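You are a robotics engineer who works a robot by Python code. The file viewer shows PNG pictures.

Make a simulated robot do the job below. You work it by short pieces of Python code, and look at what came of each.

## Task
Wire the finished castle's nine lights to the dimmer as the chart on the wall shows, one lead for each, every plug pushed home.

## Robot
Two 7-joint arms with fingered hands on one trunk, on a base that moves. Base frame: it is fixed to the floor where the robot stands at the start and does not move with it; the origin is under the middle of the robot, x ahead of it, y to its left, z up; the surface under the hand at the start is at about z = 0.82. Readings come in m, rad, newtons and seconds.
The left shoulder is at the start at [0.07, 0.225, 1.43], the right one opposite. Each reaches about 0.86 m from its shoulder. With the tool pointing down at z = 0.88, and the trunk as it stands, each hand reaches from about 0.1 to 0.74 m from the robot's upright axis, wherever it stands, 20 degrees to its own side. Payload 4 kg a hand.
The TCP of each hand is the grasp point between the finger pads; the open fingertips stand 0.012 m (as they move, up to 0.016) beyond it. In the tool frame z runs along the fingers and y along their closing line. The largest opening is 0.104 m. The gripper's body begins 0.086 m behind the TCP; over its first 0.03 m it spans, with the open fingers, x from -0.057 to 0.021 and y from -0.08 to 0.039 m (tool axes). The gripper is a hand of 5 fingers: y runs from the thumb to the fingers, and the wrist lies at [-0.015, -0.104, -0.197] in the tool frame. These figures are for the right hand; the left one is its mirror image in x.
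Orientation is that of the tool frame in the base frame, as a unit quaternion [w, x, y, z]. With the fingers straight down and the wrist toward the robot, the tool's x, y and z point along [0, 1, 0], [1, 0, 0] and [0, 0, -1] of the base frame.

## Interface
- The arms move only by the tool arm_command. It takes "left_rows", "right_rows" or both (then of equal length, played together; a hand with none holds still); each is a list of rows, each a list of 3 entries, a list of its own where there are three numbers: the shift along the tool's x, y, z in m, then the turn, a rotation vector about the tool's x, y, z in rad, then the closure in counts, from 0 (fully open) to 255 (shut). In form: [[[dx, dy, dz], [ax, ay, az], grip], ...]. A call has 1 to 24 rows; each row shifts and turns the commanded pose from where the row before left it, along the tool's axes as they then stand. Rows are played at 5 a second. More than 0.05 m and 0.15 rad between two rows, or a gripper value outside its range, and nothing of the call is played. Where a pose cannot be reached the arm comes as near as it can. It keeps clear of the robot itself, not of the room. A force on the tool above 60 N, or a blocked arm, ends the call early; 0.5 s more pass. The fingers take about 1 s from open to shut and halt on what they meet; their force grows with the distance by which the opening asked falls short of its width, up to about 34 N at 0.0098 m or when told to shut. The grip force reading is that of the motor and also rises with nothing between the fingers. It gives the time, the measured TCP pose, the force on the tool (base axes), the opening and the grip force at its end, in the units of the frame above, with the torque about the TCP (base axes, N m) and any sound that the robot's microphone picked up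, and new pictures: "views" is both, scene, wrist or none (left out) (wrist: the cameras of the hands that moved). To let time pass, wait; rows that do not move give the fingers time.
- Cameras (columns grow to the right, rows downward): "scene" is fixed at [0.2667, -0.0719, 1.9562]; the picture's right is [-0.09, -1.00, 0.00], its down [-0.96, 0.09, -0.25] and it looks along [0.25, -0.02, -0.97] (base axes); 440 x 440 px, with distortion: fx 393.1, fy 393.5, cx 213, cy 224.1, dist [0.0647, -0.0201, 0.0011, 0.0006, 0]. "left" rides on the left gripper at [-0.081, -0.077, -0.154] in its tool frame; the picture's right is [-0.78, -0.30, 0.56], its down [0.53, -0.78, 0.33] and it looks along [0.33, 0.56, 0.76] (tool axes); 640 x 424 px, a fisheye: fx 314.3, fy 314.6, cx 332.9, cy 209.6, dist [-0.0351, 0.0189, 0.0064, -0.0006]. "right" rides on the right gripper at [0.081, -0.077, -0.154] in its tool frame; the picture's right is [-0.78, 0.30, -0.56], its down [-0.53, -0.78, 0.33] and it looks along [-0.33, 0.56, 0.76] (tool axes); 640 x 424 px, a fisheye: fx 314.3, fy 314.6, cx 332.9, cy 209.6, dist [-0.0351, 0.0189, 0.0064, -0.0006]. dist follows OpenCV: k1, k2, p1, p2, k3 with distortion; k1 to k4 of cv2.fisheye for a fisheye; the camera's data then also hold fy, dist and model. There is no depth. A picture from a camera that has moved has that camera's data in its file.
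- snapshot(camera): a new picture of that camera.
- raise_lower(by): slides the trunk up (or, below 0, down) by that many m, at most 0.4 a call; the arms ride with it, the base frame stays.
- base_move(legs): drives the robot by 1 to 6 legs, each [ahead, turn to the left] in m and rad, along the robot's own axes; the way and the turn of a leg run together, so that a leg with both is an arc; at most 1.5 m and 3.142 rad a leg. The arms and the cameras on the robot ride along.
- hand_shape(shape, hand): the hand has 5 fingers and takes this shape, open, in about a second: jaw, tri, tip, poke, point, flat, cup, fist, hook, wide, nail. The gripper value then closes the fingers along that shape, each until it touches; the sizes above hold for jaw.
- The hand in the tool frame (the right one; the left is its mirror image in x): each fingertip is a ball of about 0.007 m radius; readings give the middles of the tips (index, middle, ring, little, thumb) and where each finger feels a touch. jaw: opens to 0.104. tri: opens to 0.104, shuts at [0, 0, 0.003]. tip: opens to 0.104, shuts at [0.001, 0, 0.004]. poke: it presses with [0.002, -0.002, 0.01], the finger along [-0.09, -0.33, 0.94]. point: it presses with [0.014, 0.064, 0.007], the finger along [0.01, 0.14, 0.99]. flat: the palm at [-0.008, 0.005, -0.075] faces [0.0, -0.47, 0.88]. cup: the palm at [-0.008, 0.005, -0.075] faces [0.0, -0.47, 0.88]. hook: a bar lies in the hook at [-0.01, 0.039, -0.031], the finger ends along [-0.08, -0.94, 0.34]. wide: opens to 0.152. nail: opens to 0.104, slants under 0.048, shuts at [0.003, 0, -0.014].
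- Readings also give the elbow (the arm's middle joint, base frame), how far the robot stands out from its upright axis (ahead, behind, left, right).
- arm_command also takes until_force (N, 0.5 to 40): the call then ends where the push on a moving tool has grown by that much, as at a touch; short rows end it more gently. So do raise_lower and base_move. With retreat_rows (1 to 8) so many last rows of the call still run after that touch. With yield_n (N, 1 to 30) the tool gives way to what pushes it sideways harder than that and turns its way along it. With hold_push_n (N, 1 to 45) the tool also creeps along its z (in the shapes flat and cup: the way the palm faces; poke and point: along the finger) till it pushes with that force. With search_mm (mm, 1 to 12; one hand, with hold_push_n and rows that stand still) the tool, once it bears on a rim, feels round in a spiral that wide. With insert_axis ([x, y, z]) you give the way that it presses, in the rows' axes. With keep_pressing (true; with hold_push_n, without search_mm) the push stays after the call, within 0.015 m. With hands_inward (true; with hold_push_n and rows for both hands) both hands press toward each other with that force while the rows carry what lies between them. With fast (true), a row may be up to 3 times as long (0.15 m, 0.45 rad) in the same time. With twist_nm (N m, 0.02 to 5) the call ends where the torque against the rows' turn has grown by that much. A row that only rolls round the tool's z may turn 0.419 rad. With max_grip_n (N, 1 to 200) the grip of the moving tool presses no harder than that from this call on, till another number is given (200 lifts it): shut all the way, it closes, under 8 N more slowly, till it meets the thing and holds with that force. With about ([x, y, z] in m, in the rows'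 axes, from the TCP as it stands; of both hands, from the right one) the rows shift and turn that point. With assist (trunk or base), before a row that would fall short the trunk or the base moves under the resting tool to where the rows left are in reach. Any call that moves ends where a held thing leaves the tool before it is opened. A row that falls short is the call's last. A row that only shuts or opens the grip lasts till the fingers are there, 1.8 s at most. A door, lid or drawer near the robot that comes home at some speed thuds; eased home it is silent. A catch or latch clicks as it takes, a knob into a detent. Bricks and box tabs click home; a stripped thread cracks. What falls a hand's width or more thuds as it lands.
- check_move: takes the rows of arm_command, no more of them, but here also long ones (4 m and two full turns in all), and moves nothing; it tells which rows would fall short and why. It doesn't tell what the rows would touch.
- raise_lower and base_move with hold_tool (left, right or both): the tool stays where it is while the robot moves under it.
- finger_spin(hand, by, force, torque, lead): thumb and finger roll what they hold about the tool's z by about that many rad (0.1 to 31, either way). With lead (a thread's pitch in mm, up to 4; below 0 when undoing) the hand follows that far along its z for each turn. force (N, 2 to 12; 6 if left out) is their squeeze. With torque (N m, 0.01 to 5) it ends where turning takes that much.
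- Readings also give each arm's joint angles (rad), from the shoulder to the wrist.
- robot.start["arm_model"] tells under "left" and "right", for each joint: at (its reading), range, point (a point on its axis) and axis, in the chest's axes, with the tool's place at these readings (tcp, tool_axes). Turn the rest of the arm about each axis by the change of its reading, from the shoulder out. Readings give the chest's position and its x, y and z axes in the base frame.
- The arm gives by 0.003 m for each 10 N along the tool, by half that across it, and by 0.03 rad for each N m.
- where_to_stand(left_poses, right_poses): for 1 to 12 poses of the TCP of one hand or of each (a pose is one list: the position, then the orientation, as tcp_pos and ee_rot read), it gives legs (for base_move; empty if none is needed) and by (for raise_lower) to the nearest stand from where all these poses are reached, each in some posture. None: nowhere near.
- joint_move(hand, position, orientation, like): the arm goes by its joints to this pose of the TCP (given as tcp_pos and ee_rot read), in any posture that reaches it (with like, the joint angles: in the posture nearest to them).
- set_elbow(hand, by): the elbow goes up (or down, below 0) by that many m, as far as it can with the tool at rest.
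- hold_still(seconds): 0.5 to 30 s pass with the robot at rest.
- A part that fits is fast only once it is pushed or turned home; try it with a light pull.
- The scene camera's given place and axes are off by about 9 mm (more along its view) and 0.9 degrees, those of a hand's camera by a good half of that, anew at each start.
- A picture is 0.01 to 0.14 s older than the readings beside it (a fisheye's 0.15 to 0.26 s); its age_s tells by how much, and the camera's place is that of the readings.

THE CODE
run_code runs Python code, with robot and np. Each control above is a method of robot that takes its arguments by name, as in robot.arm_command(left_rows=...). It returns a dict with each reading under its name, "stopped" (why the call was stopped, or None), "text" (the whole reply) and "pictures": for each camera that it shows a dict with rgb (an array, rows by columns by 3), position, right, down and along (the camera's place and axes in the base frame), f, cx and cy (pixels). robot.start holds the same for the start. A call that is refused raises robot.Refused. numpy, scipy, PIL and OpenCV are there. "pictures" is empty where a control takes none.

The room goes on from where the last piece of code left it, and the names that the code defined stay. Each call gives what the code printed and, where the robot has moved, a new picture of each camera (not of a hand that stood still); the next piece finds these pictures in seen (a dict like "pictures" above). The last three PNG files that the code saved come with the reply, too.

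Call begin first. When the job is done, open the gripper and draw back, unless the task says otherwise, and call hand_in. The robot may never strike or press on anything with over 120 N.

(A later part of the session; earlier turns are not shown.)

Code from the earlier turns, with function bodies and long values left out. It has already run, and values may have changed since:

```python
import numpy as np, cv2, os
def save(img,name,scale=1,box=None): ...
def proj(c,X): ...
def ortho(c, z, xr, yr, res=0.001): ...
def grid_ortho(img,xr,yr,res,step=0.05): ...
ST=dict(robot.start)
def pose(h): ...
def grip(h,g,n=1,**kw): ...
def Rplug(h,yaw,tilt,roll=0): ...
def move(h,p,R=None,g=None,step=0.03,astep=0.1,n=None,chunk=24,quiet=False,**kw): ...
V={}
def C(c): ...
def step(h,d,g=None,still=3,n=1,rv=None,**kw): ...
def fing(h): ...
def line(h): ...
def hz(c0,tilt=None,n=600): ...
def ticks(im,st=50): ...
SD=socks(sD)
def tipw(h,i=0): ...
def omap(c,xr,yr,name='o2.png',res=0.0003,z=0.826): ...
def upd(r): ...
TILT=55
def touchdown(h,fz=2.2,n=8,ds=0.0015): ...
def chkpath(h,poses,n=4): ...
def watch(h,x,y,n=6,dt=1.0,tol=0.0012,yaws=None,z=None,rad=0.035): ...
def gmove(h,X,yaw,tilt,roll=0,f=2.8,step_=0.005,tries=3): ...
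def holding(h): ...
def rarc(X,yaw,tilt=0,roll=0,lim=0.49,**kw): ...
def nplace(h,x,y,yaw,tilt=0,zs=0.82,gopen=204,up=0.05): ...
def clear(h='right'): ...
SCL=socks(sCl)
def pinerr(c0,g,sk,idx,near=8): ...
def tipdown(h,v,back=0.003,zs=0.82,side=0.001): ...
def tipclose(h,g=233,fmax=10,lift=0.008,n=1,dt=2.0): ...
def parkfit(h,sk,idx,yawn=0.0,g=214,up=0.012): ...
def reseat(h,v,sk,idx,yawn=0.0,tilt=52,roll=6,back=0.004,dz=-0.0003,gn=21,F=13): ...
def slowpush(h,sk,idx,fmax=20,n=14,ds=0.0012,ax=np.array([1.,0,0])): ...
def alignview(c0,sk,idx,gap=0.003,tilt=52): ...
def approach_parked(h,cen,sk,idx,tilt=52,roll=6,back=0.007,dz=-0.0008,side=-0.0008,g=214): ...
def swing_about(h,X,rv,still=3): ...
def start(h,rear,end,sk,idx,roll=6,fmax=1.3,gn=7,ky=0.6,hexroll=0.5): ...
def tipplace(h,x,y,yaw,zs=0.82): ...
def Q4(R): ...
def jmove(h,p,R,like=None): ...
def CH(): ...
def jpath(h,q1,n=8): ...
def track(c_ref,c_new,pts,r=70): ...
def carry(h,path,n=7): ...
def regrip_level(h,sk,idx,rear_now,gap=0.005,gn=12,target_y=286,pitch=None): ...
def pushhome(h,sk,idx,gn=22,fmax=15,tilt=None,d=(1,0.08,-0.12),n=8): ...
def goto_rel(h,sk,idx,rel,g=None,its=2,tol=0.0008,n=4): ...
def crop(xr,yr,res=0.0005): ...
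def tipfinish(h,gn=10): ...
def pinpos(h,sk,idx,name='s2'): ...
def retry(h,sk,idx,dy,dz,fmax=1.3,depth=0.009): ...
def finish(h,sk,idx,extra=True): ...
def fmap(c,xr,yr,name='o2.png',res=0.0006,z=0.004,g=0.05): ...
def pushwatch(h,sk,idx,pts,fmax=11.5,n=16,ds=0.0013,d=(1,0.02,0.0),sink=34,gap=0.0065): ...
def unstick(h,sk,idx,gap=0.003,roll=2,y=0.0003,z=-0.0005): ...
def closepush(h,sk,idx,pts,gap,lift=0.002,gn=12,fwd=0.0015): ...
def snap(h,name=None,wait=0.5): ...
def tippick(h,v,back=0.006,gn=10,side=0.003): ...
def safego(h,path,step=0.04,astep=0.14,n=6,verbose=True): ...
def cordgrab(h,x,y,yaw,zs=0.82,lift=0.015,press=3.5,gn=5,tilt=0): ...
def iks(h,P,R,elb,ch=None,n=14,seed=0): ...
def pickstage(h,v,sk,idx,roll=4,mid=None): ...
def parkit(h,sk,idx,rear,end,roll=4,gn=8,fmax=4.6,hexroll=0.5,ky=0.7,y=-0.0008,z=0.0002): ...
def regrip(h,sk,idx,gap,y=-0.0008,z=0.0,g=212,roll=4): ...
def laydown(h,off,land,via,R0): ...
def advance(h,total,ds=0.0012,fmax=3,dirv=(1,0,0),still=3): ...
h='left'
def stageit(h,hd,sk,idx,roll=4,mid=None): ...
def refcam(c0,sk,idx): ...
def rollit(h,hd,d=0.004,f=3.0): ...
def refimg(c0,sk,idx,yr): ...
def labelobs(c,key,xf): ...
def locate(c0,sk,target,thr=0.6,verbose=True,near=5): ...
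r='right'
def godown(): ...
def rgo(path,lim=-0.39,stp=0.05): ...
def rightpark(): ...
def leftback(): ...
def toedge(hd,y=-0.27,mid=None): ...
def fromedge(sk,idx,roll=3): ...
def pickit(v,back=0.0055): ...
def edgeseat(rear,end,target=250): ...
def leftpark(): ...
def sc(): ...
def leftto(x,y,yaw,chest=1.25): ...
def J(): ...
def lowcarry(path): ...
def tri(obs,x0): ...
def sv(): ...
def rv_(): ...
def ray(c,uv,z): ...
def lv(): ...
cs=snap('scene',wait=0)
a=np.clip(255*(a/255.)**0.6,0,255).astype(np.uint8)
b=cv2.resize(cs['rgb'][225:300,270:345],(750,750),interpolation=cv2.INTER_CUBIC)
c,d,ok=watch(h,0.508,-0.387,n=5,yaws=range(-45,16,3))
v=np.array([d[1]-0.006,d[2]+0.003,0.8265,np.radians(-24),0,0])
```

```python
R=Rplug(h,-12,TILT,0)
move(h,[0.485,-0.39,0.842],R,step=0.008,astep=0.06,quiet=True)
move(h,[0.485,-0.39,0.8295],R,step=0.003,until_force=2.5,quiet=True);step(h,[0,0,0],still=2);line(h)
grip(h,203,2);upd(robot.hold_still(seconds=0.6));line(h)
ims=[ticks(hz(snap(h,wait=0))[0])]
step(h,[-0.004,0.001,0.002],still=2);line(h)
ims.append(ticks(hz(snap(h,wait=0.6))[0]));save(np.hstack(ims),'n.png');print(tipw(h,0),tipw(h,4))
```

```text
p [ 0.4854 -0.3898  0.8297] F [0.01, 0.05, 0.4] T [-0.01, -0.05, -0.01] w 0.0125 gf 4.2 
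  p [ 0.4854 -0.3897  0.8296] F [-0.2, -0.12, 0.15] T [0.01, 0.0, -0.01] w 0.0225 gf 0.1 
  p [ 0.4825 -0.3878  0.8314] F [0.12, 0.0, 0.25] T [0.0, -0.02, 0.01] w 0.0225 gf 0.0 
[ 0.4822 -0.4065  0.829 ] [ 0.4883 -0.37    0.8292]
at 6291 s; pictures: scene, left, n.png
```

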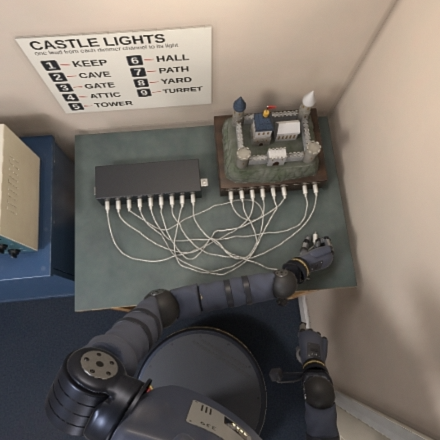

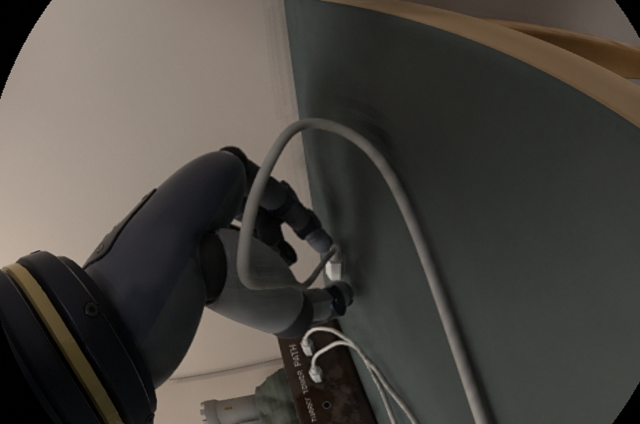

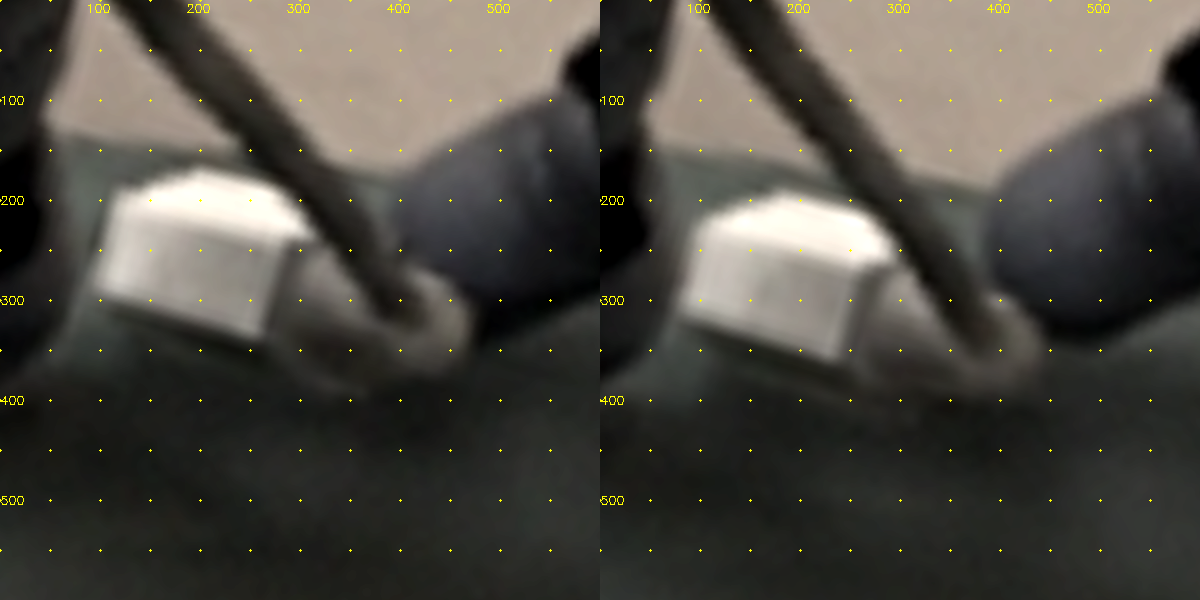

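```python
step(h,[-0.0015,0.0003,-0.0012],still=2)
touchdown(h,2.2,n=6,ds=0.0007)
print(tipfinish(h,10))
```

```text
p [ 0.4792 -0.3885  0.8304] F [-0.09, 0.18, -0.09] T [0.0, 0.0, 0.01] w 0.0225 gf 0.0 
  p [ 0.4803 -0.3896  0.8295] F [0.16, 0.37, 0.37] T [0.03, 0.0, 0.0] w 0.0225 gf 0.1 
  p [ 0.4797 -0.3877  0.8297] F [-0.24, -0.51, 1.56] T [-0.04, -0.05, -0.01] w 0.0219 gf 0.0 
  p [ 0.4792 -0.3878  0.8298] F [-0.18, -0.48, 3.32] T [0.0, 0.0, -0.03] w 0.0198 gf 0.1 
  tips [ 0.4792 -0.4051  0.8272] [ 0.486  -0.3702  0.8295] [[-0.0035, 0.0189, 0.0116], None, None, None, [-0.0036, -0.0221, 0.0131]]
  p [ 0.4793 -0.3878  0.8301] F [0.02, -0.51, 3.64] T [-0.06, -0.03, 0.0] w 0.0131 gf 11.0 
  p [ 0.4801 -0.3877  0.8383] F [-0.07, -0.05, 0.0] T [-0.04, -0.01, -0.01] w 0.0112 gf 4.1 
  w 0.0112 gf 4.1 idx [-0.0012, 0.0107, 0.0041] th [0.0001, -0.0115, 0.0021] touch [[-0.001, 0.0066, 0.0033], None, None, None, [-0.0016, -0.0053, 0.0036]] F [-0.07, -0.05, 0.0]
True
at 6299 s; pictures: scene, left, n.png
```

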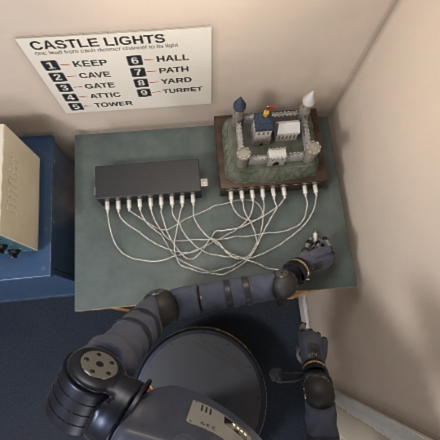

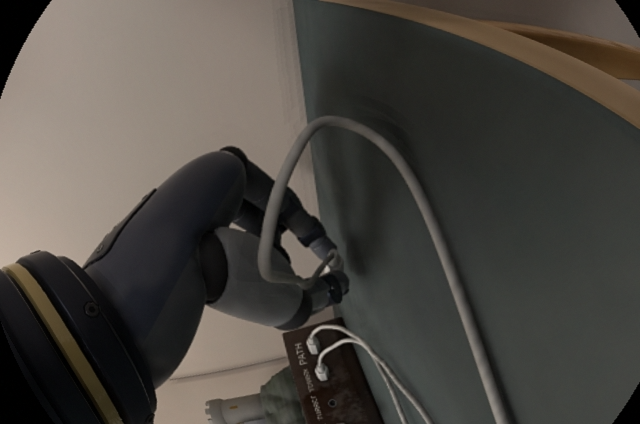

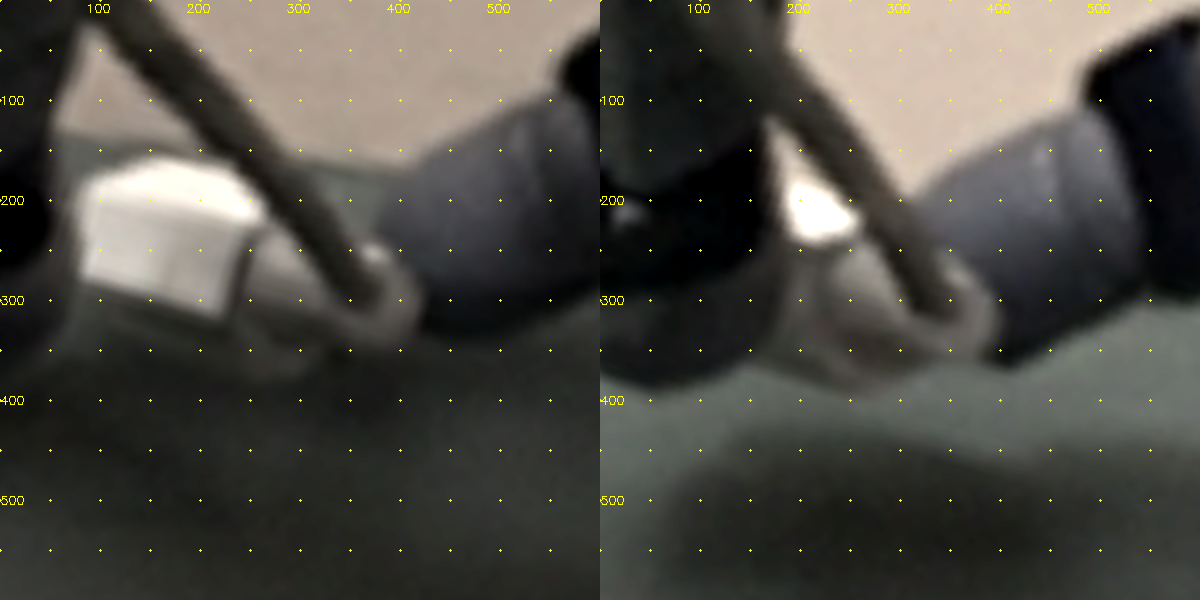

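```python
sk,idx=SCL,6;print(sk[idx]);grip(h,255,2)
ok=carry(h,[([0.482,-0.385,0.875],Rplug(h,-10,TILT,2)),([0.54,-0.345,0.89],Rplug(h,-3,TILT,3)),(sk[idx]+[-0.058,0,0.012],Rplug(h,0,TILT,3))],n=7);print(ok);clear(h)
c=snap(h,'held',wait=0.5);save(ticks(hz(c)[0]),'z.png');fing(h)
```

```text
[ 0.6406 -0.3424  0.8619]
  w 0.0112 gf 3.9 idx [-0.0012, 0.0107, 0.0041] th [0.0001, -0.0115, 0.0021] touch [[-0.0015, 0.0052, 0.0044], None, None, None, [-0.0015, -0.0046, 0.0028]] F [-0.29, 0.35, -0.4]
[0.571, 0.136, -0.812, 1.384, -0.251, -0.89, -0.333]
True
   left elbow [0.3586, 0.0596, 0.9834] wrist [ 0.429 -0.242  1.005] cam [ 0.409 -0.264  0.9  ] tcp [ 0.582 -0.34   0.875]
  w 0.0112 gf 5.1 idx [-0.0012, 0.0107, 0.0041] th [0.0001, -0.0115, 0.0021] touch [[-0.0011, 0.0066, 0.0052], None, None, None, [-0.0025, -0.0045, 0.003]] F [-0.35, 0.13, -0.38]
at 6304 s; pictures: scene, left, z.png
```

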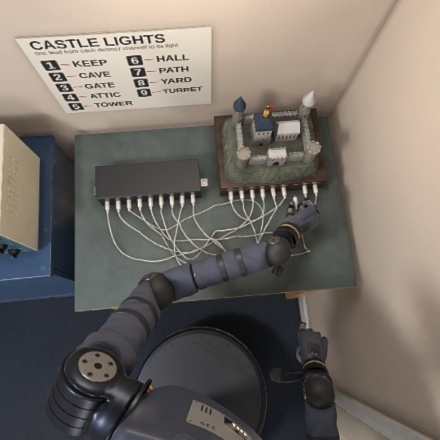

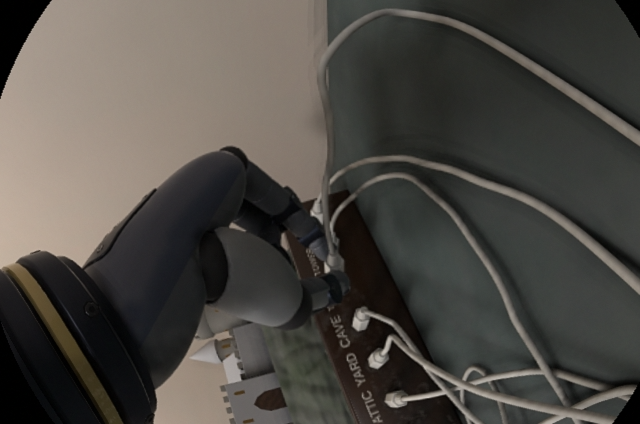

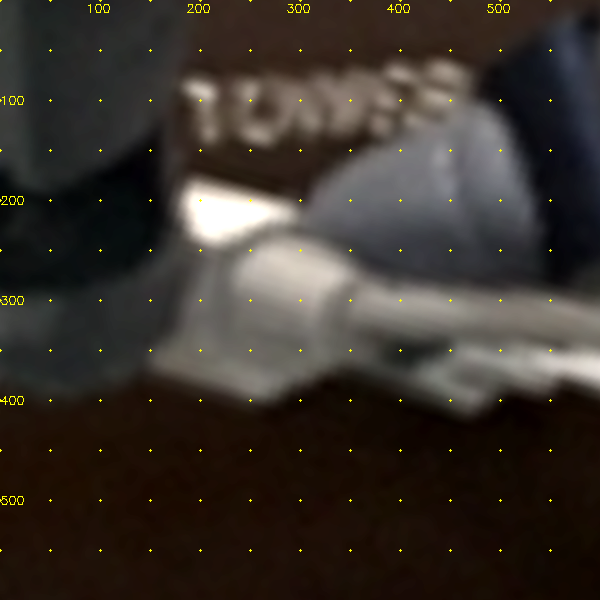

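```python
rear,end=(279,304),(353,320)
res=start(h,rear,end,sk,idx,roll=3,gn=11,hexroll=0.4,ky=0.7);print(res);line(h);fing(h)
```

```text
track [(0, 0, 1.0), (0, 0, 1.0)]
centre [11.4 -0.4 -4. ] yaw,pitch [-0.7 -1.5] pin [32.7 -0.7 -4.5] axis above tips -1.8, centre ahead of tips 9.7
  track [(7, -3, 0.96), (6, -2, 0.96)]
  err mm [ 1.   1.3 -0.8]
  err mm [-0.2  0.4  0.3]
  p [ 0.6061 -0.3421  0.8649] F [-0.17, -0.17, 0.07] T [-0.04, 0.02, 0.03] w 0.0077 gf 4.7 
  p [ 0.6066 -0.3423  0.8646] F [0.04, 0.11, -0.37] T [0.01, 0.02, 0.0] w 0.0077 gf 5.1 
  p [ 0.608  -0.3424  0.8646] F [-0.05, -0.04, -0.18] T [0.0, -0.01, 0.05] w 0.0077 gf 4.6 
  p [ 0.6096 -0.3427  0.8652] F [-0.13, 0.16, -0.28] T [0.01, -0.02, -0.01] w 0.0077 gf 5.2 
  p [ 0.6103 -0.3418  0.8659] F [-1.09, -0.28, -0.08] T [0.0, -0.01, -0.01] w 0.0076 gf 5.1 
  p [ 0.6115 -0.3425  0.8663] F [-2.26, 0.03, 0.25] T [0.01, -0.01, 0.01] w 0.0079 gf 11.2 
force pin past first touch (mm) [5.5 0.9 0.3]
  ideal rear,end [[274.0, 310.0], [346.0, 327.0]] TCP-socket [-27.3  -0.    4.1]
force
  p [ 0.6115 -0.3425  0.8663] F [-2.26, 0.03, 0.25] T [0.01, -0.01, 0.01] w 0.0079 gf 11.2 
  w 0.0079 gf 11.2 idx [-0.0016, 0.0106, 0.0036] th [0.0002, -0.0099, 0.0035] touch [[-0.0019, 0.0053, 0.0048], None, None, None, [-0.0013, -0.0049, 0.0039]] F [-2.26, 0.03, 0.25]
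at 6313 s; pictures: scene, left, f.png, z.png
```

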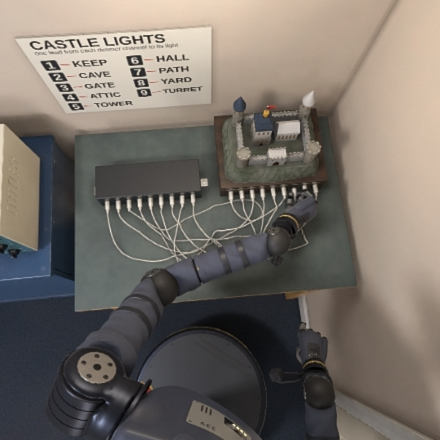

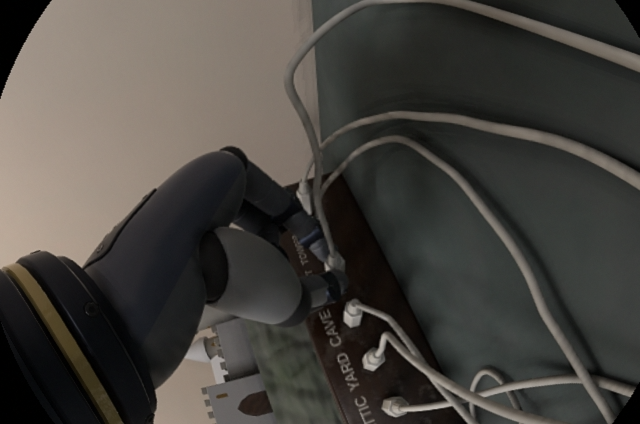

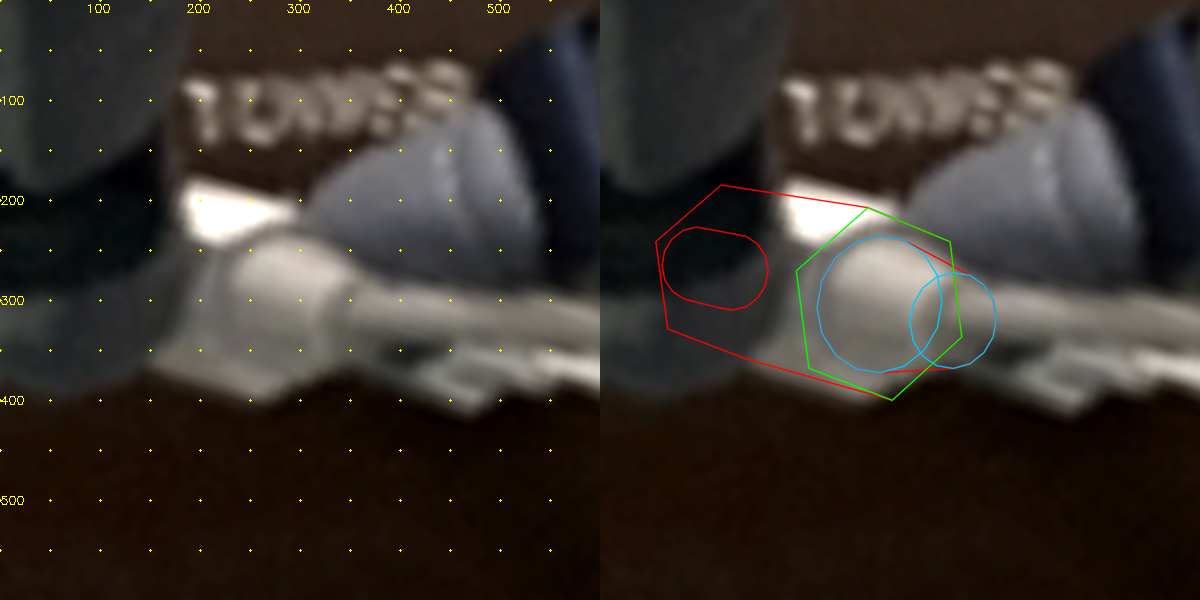

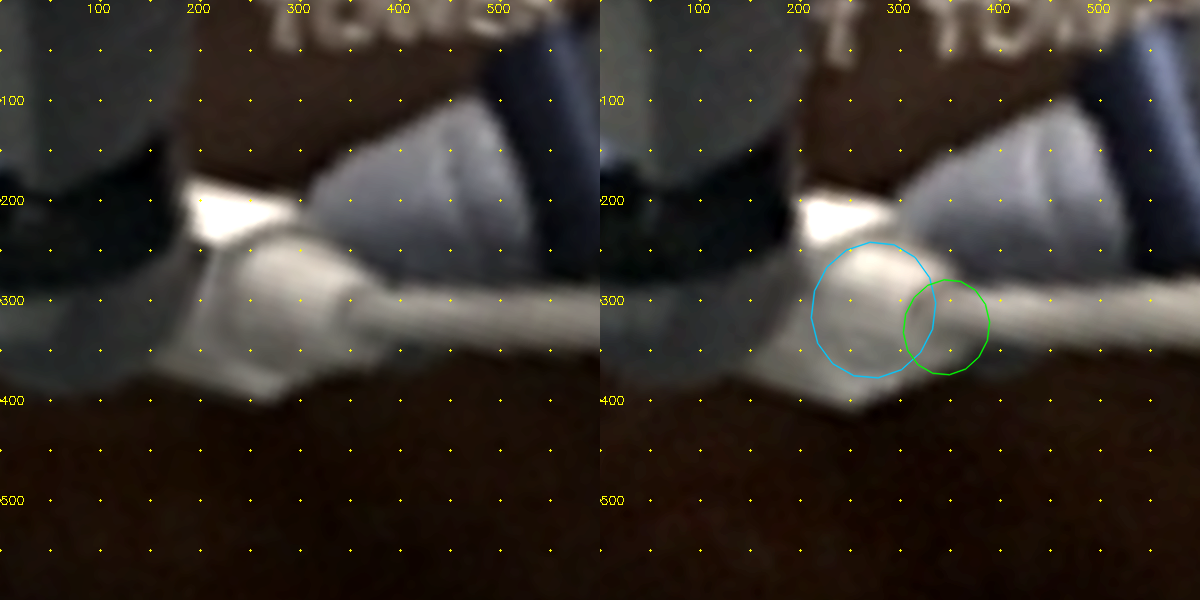

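```python
ok=pushwatch(h,sk,idx,[(276,308),(348,324)],fmax=11.5,sink=28,d=(1,0.02,-0.06));fing(h)
```

```text
ideal rear,end [[298.0, 315.0], [373.0, 333.0]] TCP-socket [-27.3  -0.    4.1]
  p [ 0.612  -0.3423  0.8666] F [-3.04, -0.77, -0.18] T [0.01, 0.02, -0.02] w 0.0078 gf 10.9 
  track [(-1, -1, 0.99), (-2, -2, 0.99)]
  p [ 0.6131 -0.3423  0.8641] F [-4.08, -0.53, 0.14] T [-0.02, 0.02, -0.01] w 0.0078 gf 10.4 
  track [(0, -1, 0.98), (-10, 8, 0.95)]
  p [ 0.6153 -0.3421  0.8656] F [-4.49, -0.23, 0.13] T [0.0, 0.05, -0.03] w 0.0085 gf 11.1 
  track [(5, 3, 0.96), (2, 8, 0.97)]
  p [ 0.6145 -0.3439  0.8658] F [-4.96, -0.67, 0.08] T [0.01, 0.03, -0.04] w 0.0086 gf 11.1 
  track [(12, 6, 0.95), (20, 4, 0.94)]
  p [ 0.6158 -0.3432  0.8658] F [-6.18, -0.65, -0.04] T [-0.01, -0.01, -0.01] w 0.0088 gf 10.6 
  track [(18, 9, 0.95), (26, 4, 0.92)]
  p [ 0.6165 -0.3443  0.8662] F [-7.22, -0.41, 0.31] T [0.0, 0.04, -0.03] w 0.0089 gf 10.8 
  track [(28, 18, 0.92), (41, 21, 0.95)]
  p [ 0.6172 -0.3438  0.8672] F [-7.65, -0.04, 0.33] T [0.0, 0.03, 0.01] w 0.0089 gf 10.8 
  track [(27, 18, 0.93), (40, 14, 0.94)]
  p [ 0.6179 -0.3428  0.8658] F [-8.57, -0.1, 0.54] T [-0.01, 0.03, 0.02] w 0.0098 gf 11.5 
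  track [(29, 20, 0.93), (39, 29, 0.89)]
!! heard: snap
  p [ 0.621  -0.3426  0.8672] F [-7.2, -0.33, 0.75] T [-0.02, 0.03, 0.02] w 0.0098 gf 10.5 
  ideal rear,end [[293.0, 336.0], [369.0, 356.0]] TCP-socket [-19.8  -0.8   5.2]
snap True
  w 0.0098 gf 10.5 idx [-0.0023, 0.0107, 0.0032] th [-0.0001, -0.0096, 0.0008] touch [[-0.0037, 0.0057, 0.0041], None, None, None, [-0.0025, -0.0053, 0.0034]] F [-7.2, -0.33, 0.75]
at 6320 s; pictures: scene, left, n.png
```

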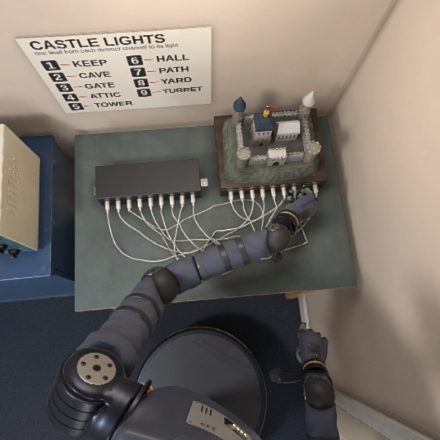

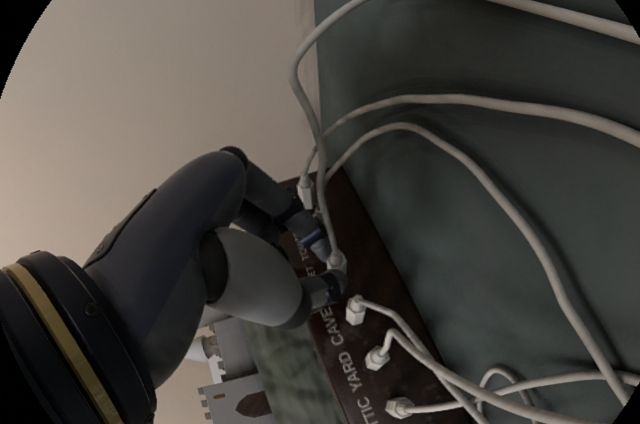

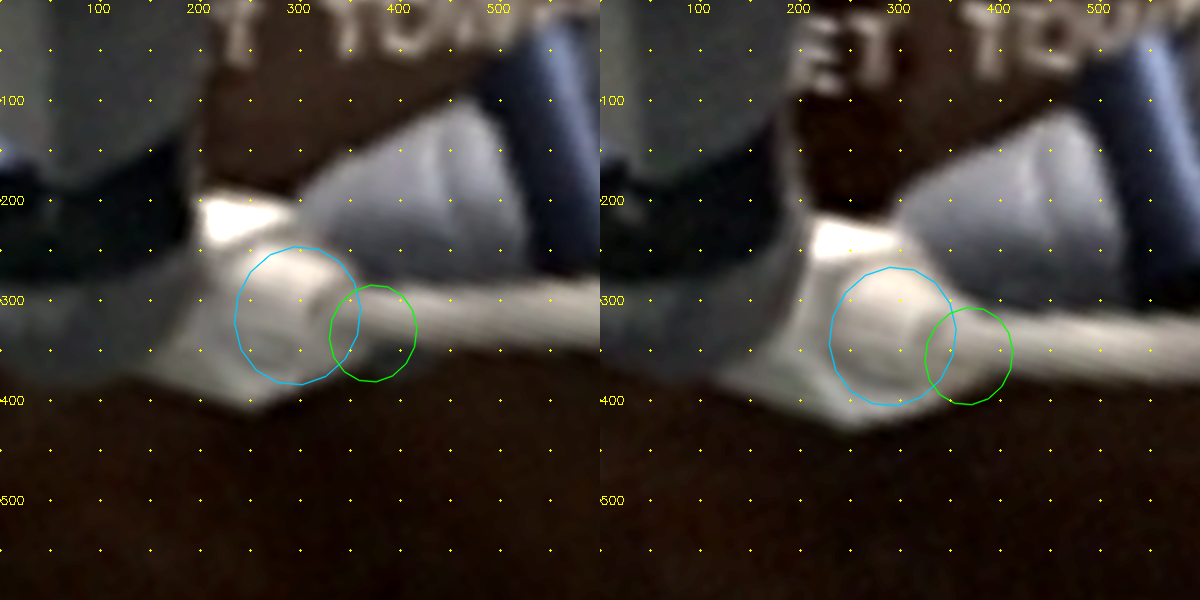

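```python
finish(h,sk,idx)
```

```text
p [ 0.6222 -0.3437  0.8667] F [-6.93, -0.46, 0.32] T [0.0, 0.02, -0.04] w 0.0098 gf 10.5 
  p [ 0.6195 -0.343   0.8653] F [-0.46, -1.16, 0.77] T [-0.02, 0.06, -0.04] w 0.0084 gf 5.1 
  p [ 0.619  -0.3431  0.8651] F [1.59, -0.96, 1.2] T [0.01, -0.02, -0.02] w 0.0075 gf 10.7 
  p [ 0.6193 -0.3406  0.8649] F [0.53, -0.29, 0.25] T [-0.02, -0.01, -0.02] w 0.0158 gf 0.0 
left t=6328.5 p [ 0.6149 -0.3415  0.894 ] F [ 0.7 -0.1  0.3] w 0.0169 gf 0.0 elb [0.3736 0.0481 0.9931] out [0.722, 0.27, 0.336, 0.424] stop None
pull 1.59
at 6330 s; pictures: scene, left, z.png
```

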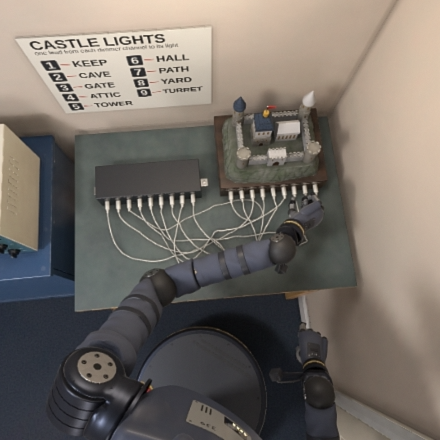

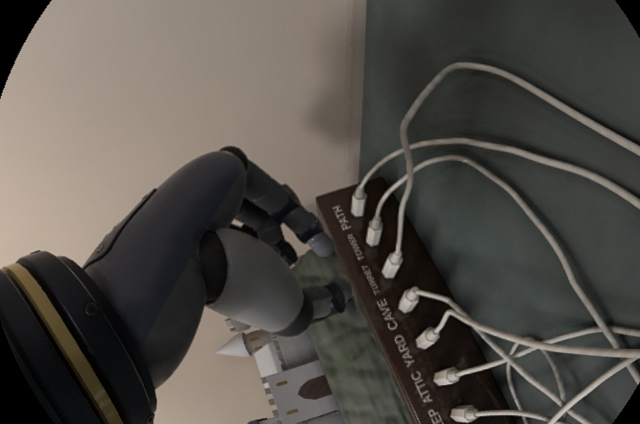

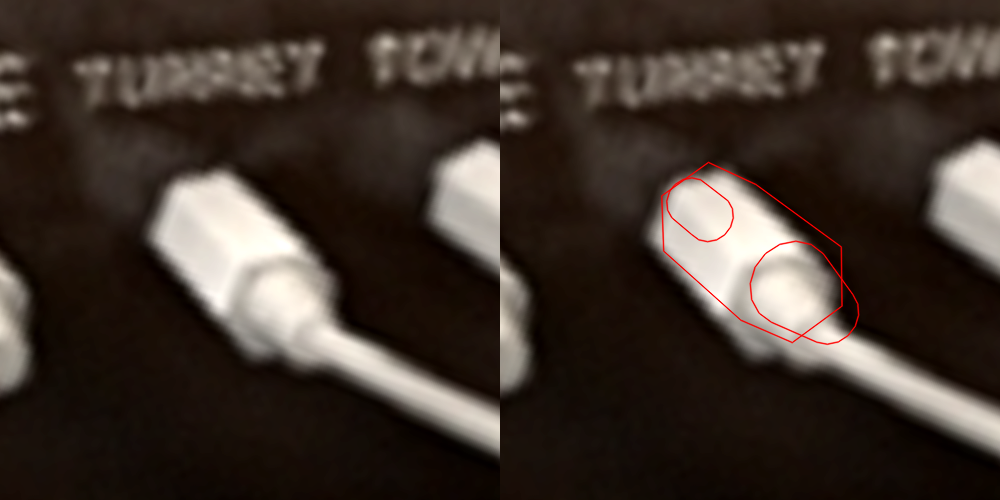

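```python
def hypo(hh,p,R):
    c0=V['N1'] if hh=='left' else V['F2'];c=dict(c0);T=R@c0['Rt'].T
    c['position']=np.array(p)+T@(np.array(c0['position'])-c0['tcp'])
    for k in ('right','down','along'): c[k]=T@np.array(c0[k])
    return c
for hh,p,yw,tl,sk_ in [('left',[0.725,0.10,0.935],25,0,SD),('left',[0.73,0.12,0.935],40,0,SD),('left',[0.71,0.06,0.935],10,0,SD),('left',[0.72,0.0,0.935],20,0,SD),
                       ('right',[0.565,-0.37,0.93],-160,0,SCL),('right',[0.575,-0.33,0.93],-155,0,SCL),('right',[0.585,-0.30,0.94],-150,0,SCL)]:
    c=hypo(hh,p,Rplug(hh,yw,tl,0));print(hh,p,yw,np.round(c['position'],3),proj(c,np.array(sk_)[[0,4,8]]-[0.012,0,0]).round().tolist())
```

```text
left [0.725, 0.1, 0.935] 25 [0.619 0.135 1.089] [[505.0, 420.0], [505.0, 246.0], [481.0, 108.0]]
left [0.73, 0.12, 0.935] 40 [0.619 0.127 1.089] [[476.0, 424.0], [522.0, 254.0], [530.0, 108.0]]
left [0.71, 0.06, 0.935] 10 [0.617 0.121 1.089] [[530.0, 437.0], [490.0, 273.0], [438.0, 139.0]]
left [0.72, 0.0, 0.935] 20 [0.618 0.044 1.089] [[505.0, 529.0], [510.0, 375.0], [489.0, 206.0]]
right [0.565, -0.37, 0.93] -160 [ 0.616 -0.27   1.084] [[22.0, 414.0], [143.0, 298.0], [261.0, 198.0]]
right [0.575, -0.33, 0.93] -155 [ 0.617 -0.226  1.084] [[59.0, 366.0], [194.0, 264.0], [306.0, 186.0]]
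right [0.585, -0.3, 0.94] -150 [ 0.618 -0.193  1.094] [[96.0, 334.0], [232.0, 251.0], [334.0, 191.0]]
at 6330 s; pictures: none, as the robot has not moved
```

```python
ok=safego(h,[([0.56,-0.32,0.95],Rplug(h,0,TILT,0))])
upd(robot.raise_lower(by=0.10));clear(h);clear(r)
ok=ok and safego(h,[([0.55,-0.12,1.02],Rplug(h,15,35,0)),([0.60,0.04,0.99],Rplug(h,25,15,0))])
if ok and ST['left_elbow'][1]<0.36: ok=safego(h,[([0.67,0.09,0.965],Rplug(h,25,5,0))])
if ok and ST['left_elbow'][1]<0.36: ok=safego(h,[([0.725,0.115,0.945],Rplug(h,25,0,0))])
print(ok);c=snap(h,'TD')
xr,yr=(0.57,0.67),(-0.07,0.23)
save(grid_ortho(ortho(C(c),0.865,xr,yr,0.0002),xr,yr,0.0002,0.02),'o2.png')
```

```text
left elbow [0.3683, 0.0777, 0.9822] wrist [ 0.411 -0.216  1.077] cam [ 0.391 -0.242  0.974] tcp [ 0.563 -0.32   0.952]
   left elbow [0.3695, 0.0798, 1.0859] wrist [ 0.411 -0.216  1.175] cam [ 0.391 -0.243  1.072] tcp [ 0.563 -0.321  1.05 ]
   right elbow [-0.2118, -0.28, 1.0564] wrist [ 0.096 -0.309  1.045] cam [ 0.147 -0.223  1.002] tcp [ 0.201 -0.321  0.848]
   left elbow [0.3414, 0.2295, 1.0715] wrist [ 0.424 -0.044  1.19 ] cam [ 0.379 -0.085  1.1  ] tcp [ 0.548 -0.12   1.021]
   left elbow [0.3238, 0.3562, 1.1402] wrist [0.523 0.12  1.185] cam [0.461 0.06  1.119] tcp [0.599 0.041 0.99 ]
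   left elbow [0.3569, 0.3454, 1.1553] wrist [0.624 0.182 1.164] cam [0.552 0.119 1.112] tcp [0.671 0.09  0.966]
   left elbow [0.397, 0.303, 1.1574] wrist [0.693 0.214 1.144] cam [0.618 0.149 1.102] tcp [0.723 0.113 0.947]
True
at 6338 s; pictures: scene, right, left, o2.png
```

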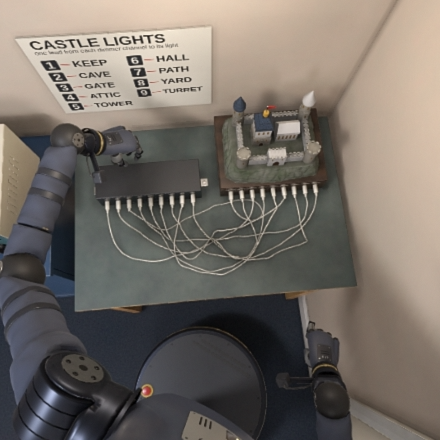

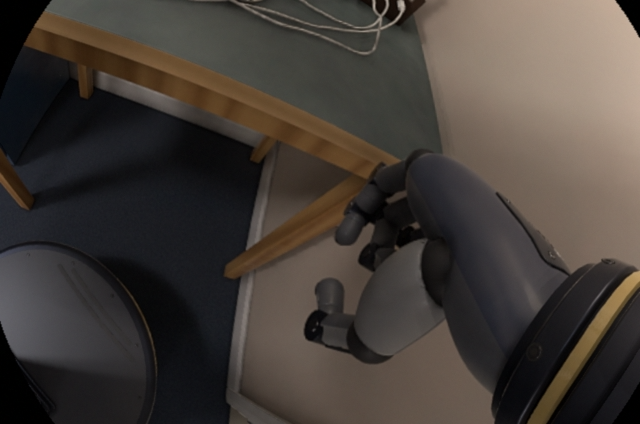

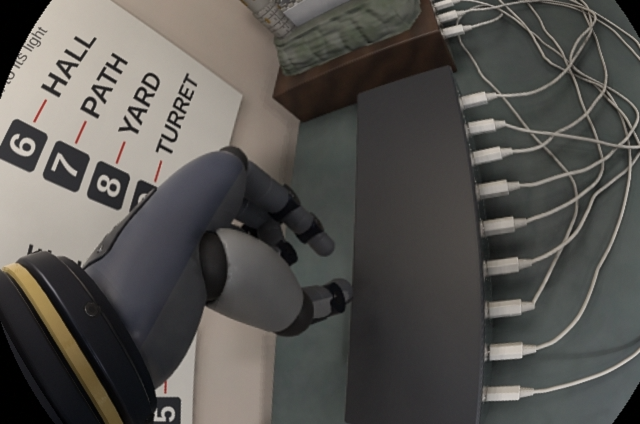

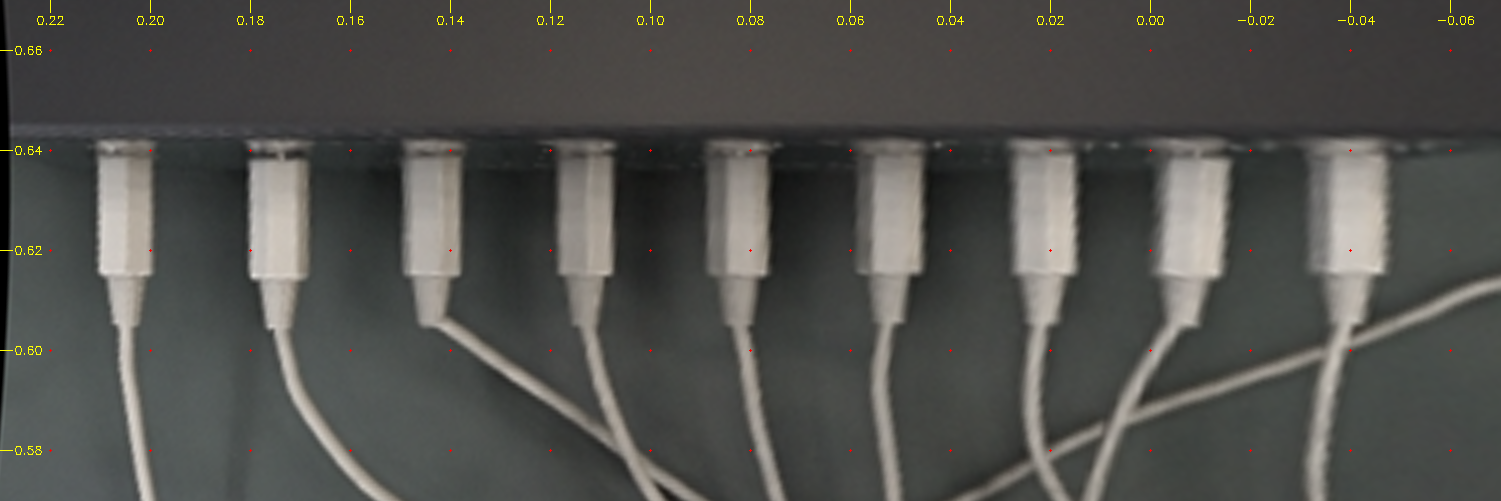

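```python
def depths(cs_,sk,z=0.865,name='z.png'):
    ims=[];out=[]
    for s in sk:
        xr,yr=(0.598,0.650),(s[1]-0.0125,s[1]+0.0125)
        im=np.mean([ortho(C(c),z,xr,yr,0.00014).astype(float) for c in cs_],0);ims.append(im.astype(np.uint8))
        g=im.mean(2);xs=xr[1]-(np.arange(g.shape[0])+0.5)*0.00014
        mid=g[(xs>0.620)&(xs<0.634)].mean(0);th=(mid.max()+mid.min())/2;cols=np.where(mid>th)[0]
        wdt=(np.clip((g-mid.min())/(mid.max()-mid.min()),0,1)).sum(1);wdt=cv2.GaussianBlur(wdt[:,None],(1,0),sigmaX=0.1,sigmaY=3)[:,0];dw=np.gradient(wdt)
        m=(xs>0.610)&(xs<0.620);m2=(xs>0.635)&(xs<0.643)
        out.append((xs[m][dw[m].argmin()],xs[m2][dw[m2].argmax()]))
    print('rear',(np.array(out)[:,0]*1000).round(1));print('front',(np.array(out)[:,1]*1000).round(1))
    hh=min(i.shape[0] for i in ims);save(np.hstack([i[:hh] for i in ims]),name)
depths([snap(h,wait=0) for k in range(4)],SD)
```

```text
rear [614.9 614.2 614.8 614.9 614.9 615.2 615.2 614.8 615.4]
front [641.7 638.  642.  642.  641.8 642.  642.  642.1 642. ]
at 6338 s; pictures: z.png
```

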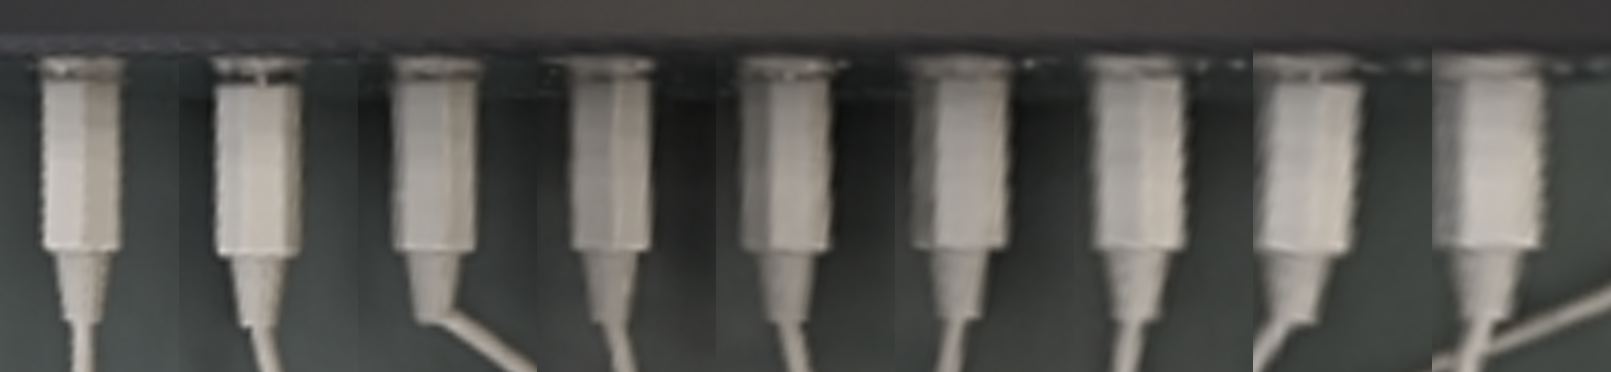

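```python
ok=safego(h,[([0.67,0.09,0.975],Rplug(h,25,5,0)),([0.58,0.06,1.0],Rplug(h,30,10,0))])
ok=ok and rgo([([0.22,-0.31,0.95],Rplug(r,-105,0,0)),([0.38,-0.32,0.96],Rplug(r,-115,0,0)),([0.48,-0.35,0.955],Rplug(r,-140,0,0))],lim=-0.385)
t=chkpath(r,[([0.565,-0.36,0.945],Rplug(r,-160,0,0))],n=8);print(t[:200])
if ok and t.startswith('every'):
    ok=rgo([([0.565,-0.36,0.945],Rplug(r,-160,0,0))],lim=-0.385)
    c=snap(r,'TC');xr,yr=(0.57,0.67),(-0.43,-0.13)
    save(grid_ortho(ortho(C(c),0.865,xr,yr,0.0002),xr,yr,0.0002,0.02),'o2.png')
    depths([snap(r,wait=0) for k in range(4)],SCL)
```

```text
left elbow [0.3588, 0.3512, 1.1584] wrist [0.621 0.184 1.171] cam [0.549 0.121 1.12 ] tcp [0.668 0.09  0.974]
   left elbow [0.312, 0.3761, 1.1504] wrist [0.514 0.139 1.199] cam [0.452 0.072 1.14 ] tcp [0.582 0.058 1.002]
   right elbow [-0.1783, -0.2906, 1.0466] wrist [ 0.117 -0.299  1.147] cam [ 0.168 -0.213  1.104] tcp [ 0.222 -0.311  0.95 ]
   right elbow [-0.0112, -0.3318, 1.0473] wrist [ 0.278 -0.288  1.158] cam [ 0.343 -0.212  1.115] tcp [ 0.38  -0.318  0.961]
   right elbow [0.1, -0.3277, 1.088] wrist [ 0.4   -0.28   1.152] cam [ 0.49  -0.239  1.109] tcp [ 0.479 -0.35   0.956]
every row is in reach
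right fingertips at the last pose, as now bent (base frame): [[0.575, -0.377, 0.958], [0.556, -0.359, 0.992], [0.54, -0.362, 1.0], [0.529, -0.364, 1.007], [0.561, -0.341, 0.96]]
   right elbow [0.2111, -0.295, 1.1961] wrist [ 0.516 -0.269  1.142] cam [ 0.615 -0.261  1.098] tcp [ 0.565 -0.361  0.944]
rear [615.2 614.2 613.5 614.2 614.6 614.4 614.4 614.6 614.6]
front [637.2 641.2 641.2 641.2 641.4 641.5 642.  642.  642.2]
at 6353 s; pictures: scene, right, left, o2.png, z.png
```

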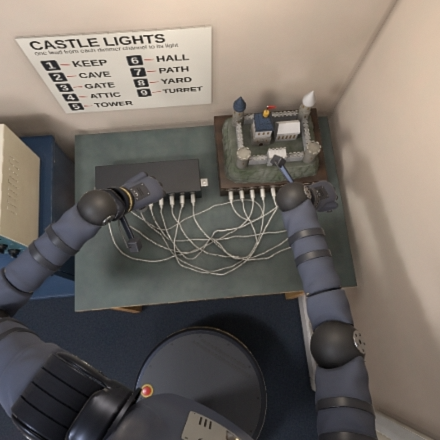

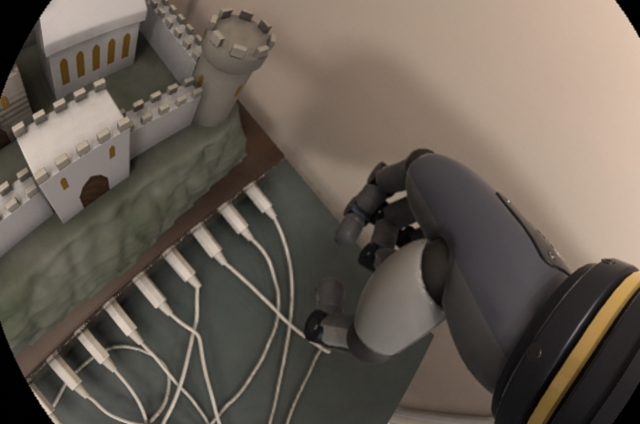

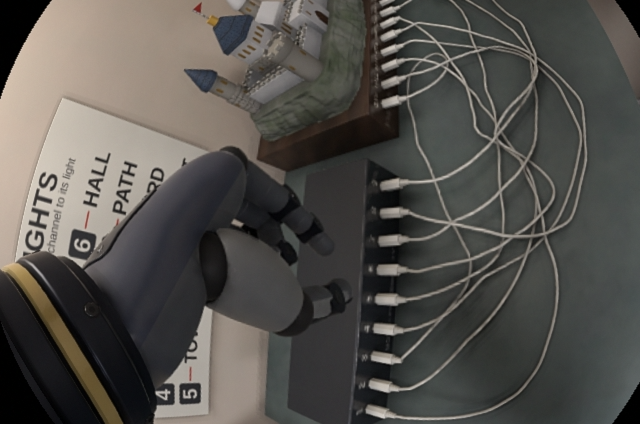

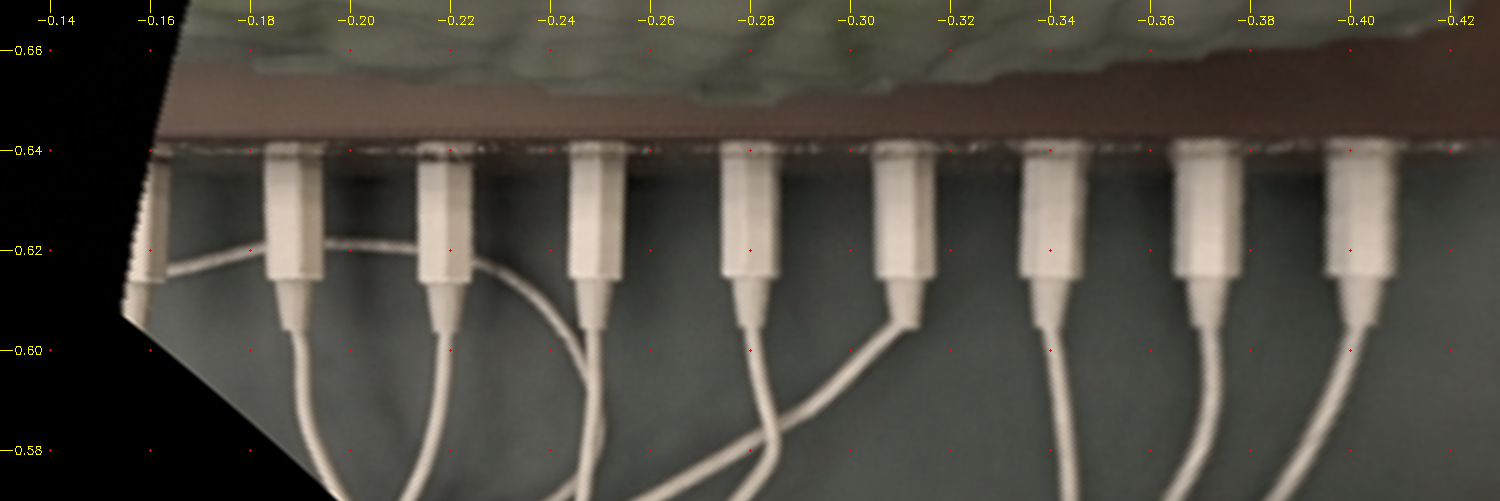

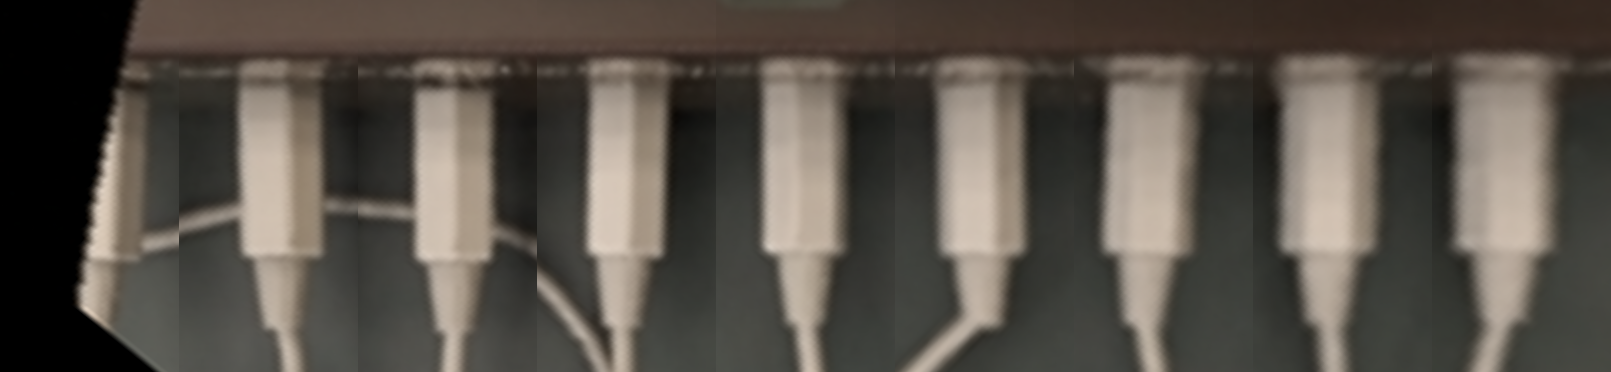

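```python
ok=rgo([([0.575,-0.30,0.95],Rplug(r,-153,0,0))],lim=-0.385)
c=snap(r,'TC2');depths([snap(r,wait=0) for k in range(4)],SCL)
```

```text
right elbow [0.2171, -0.2885, 1.2101] wrist [ 0.513 -0.214  1.147] cam [ 0.611 -0.195  1.104] tcp [ 0.574 -0.3    0.95 ]
rear [614.1 620.  618.6 614.9 615.2 614.9 615.1 615.4 615.4]
front [642.2 642.1 642.2 642.2 642.5 642.7 642.8 642.9 642.9]
at 6356 s; pictures: scene, right, z.png
```

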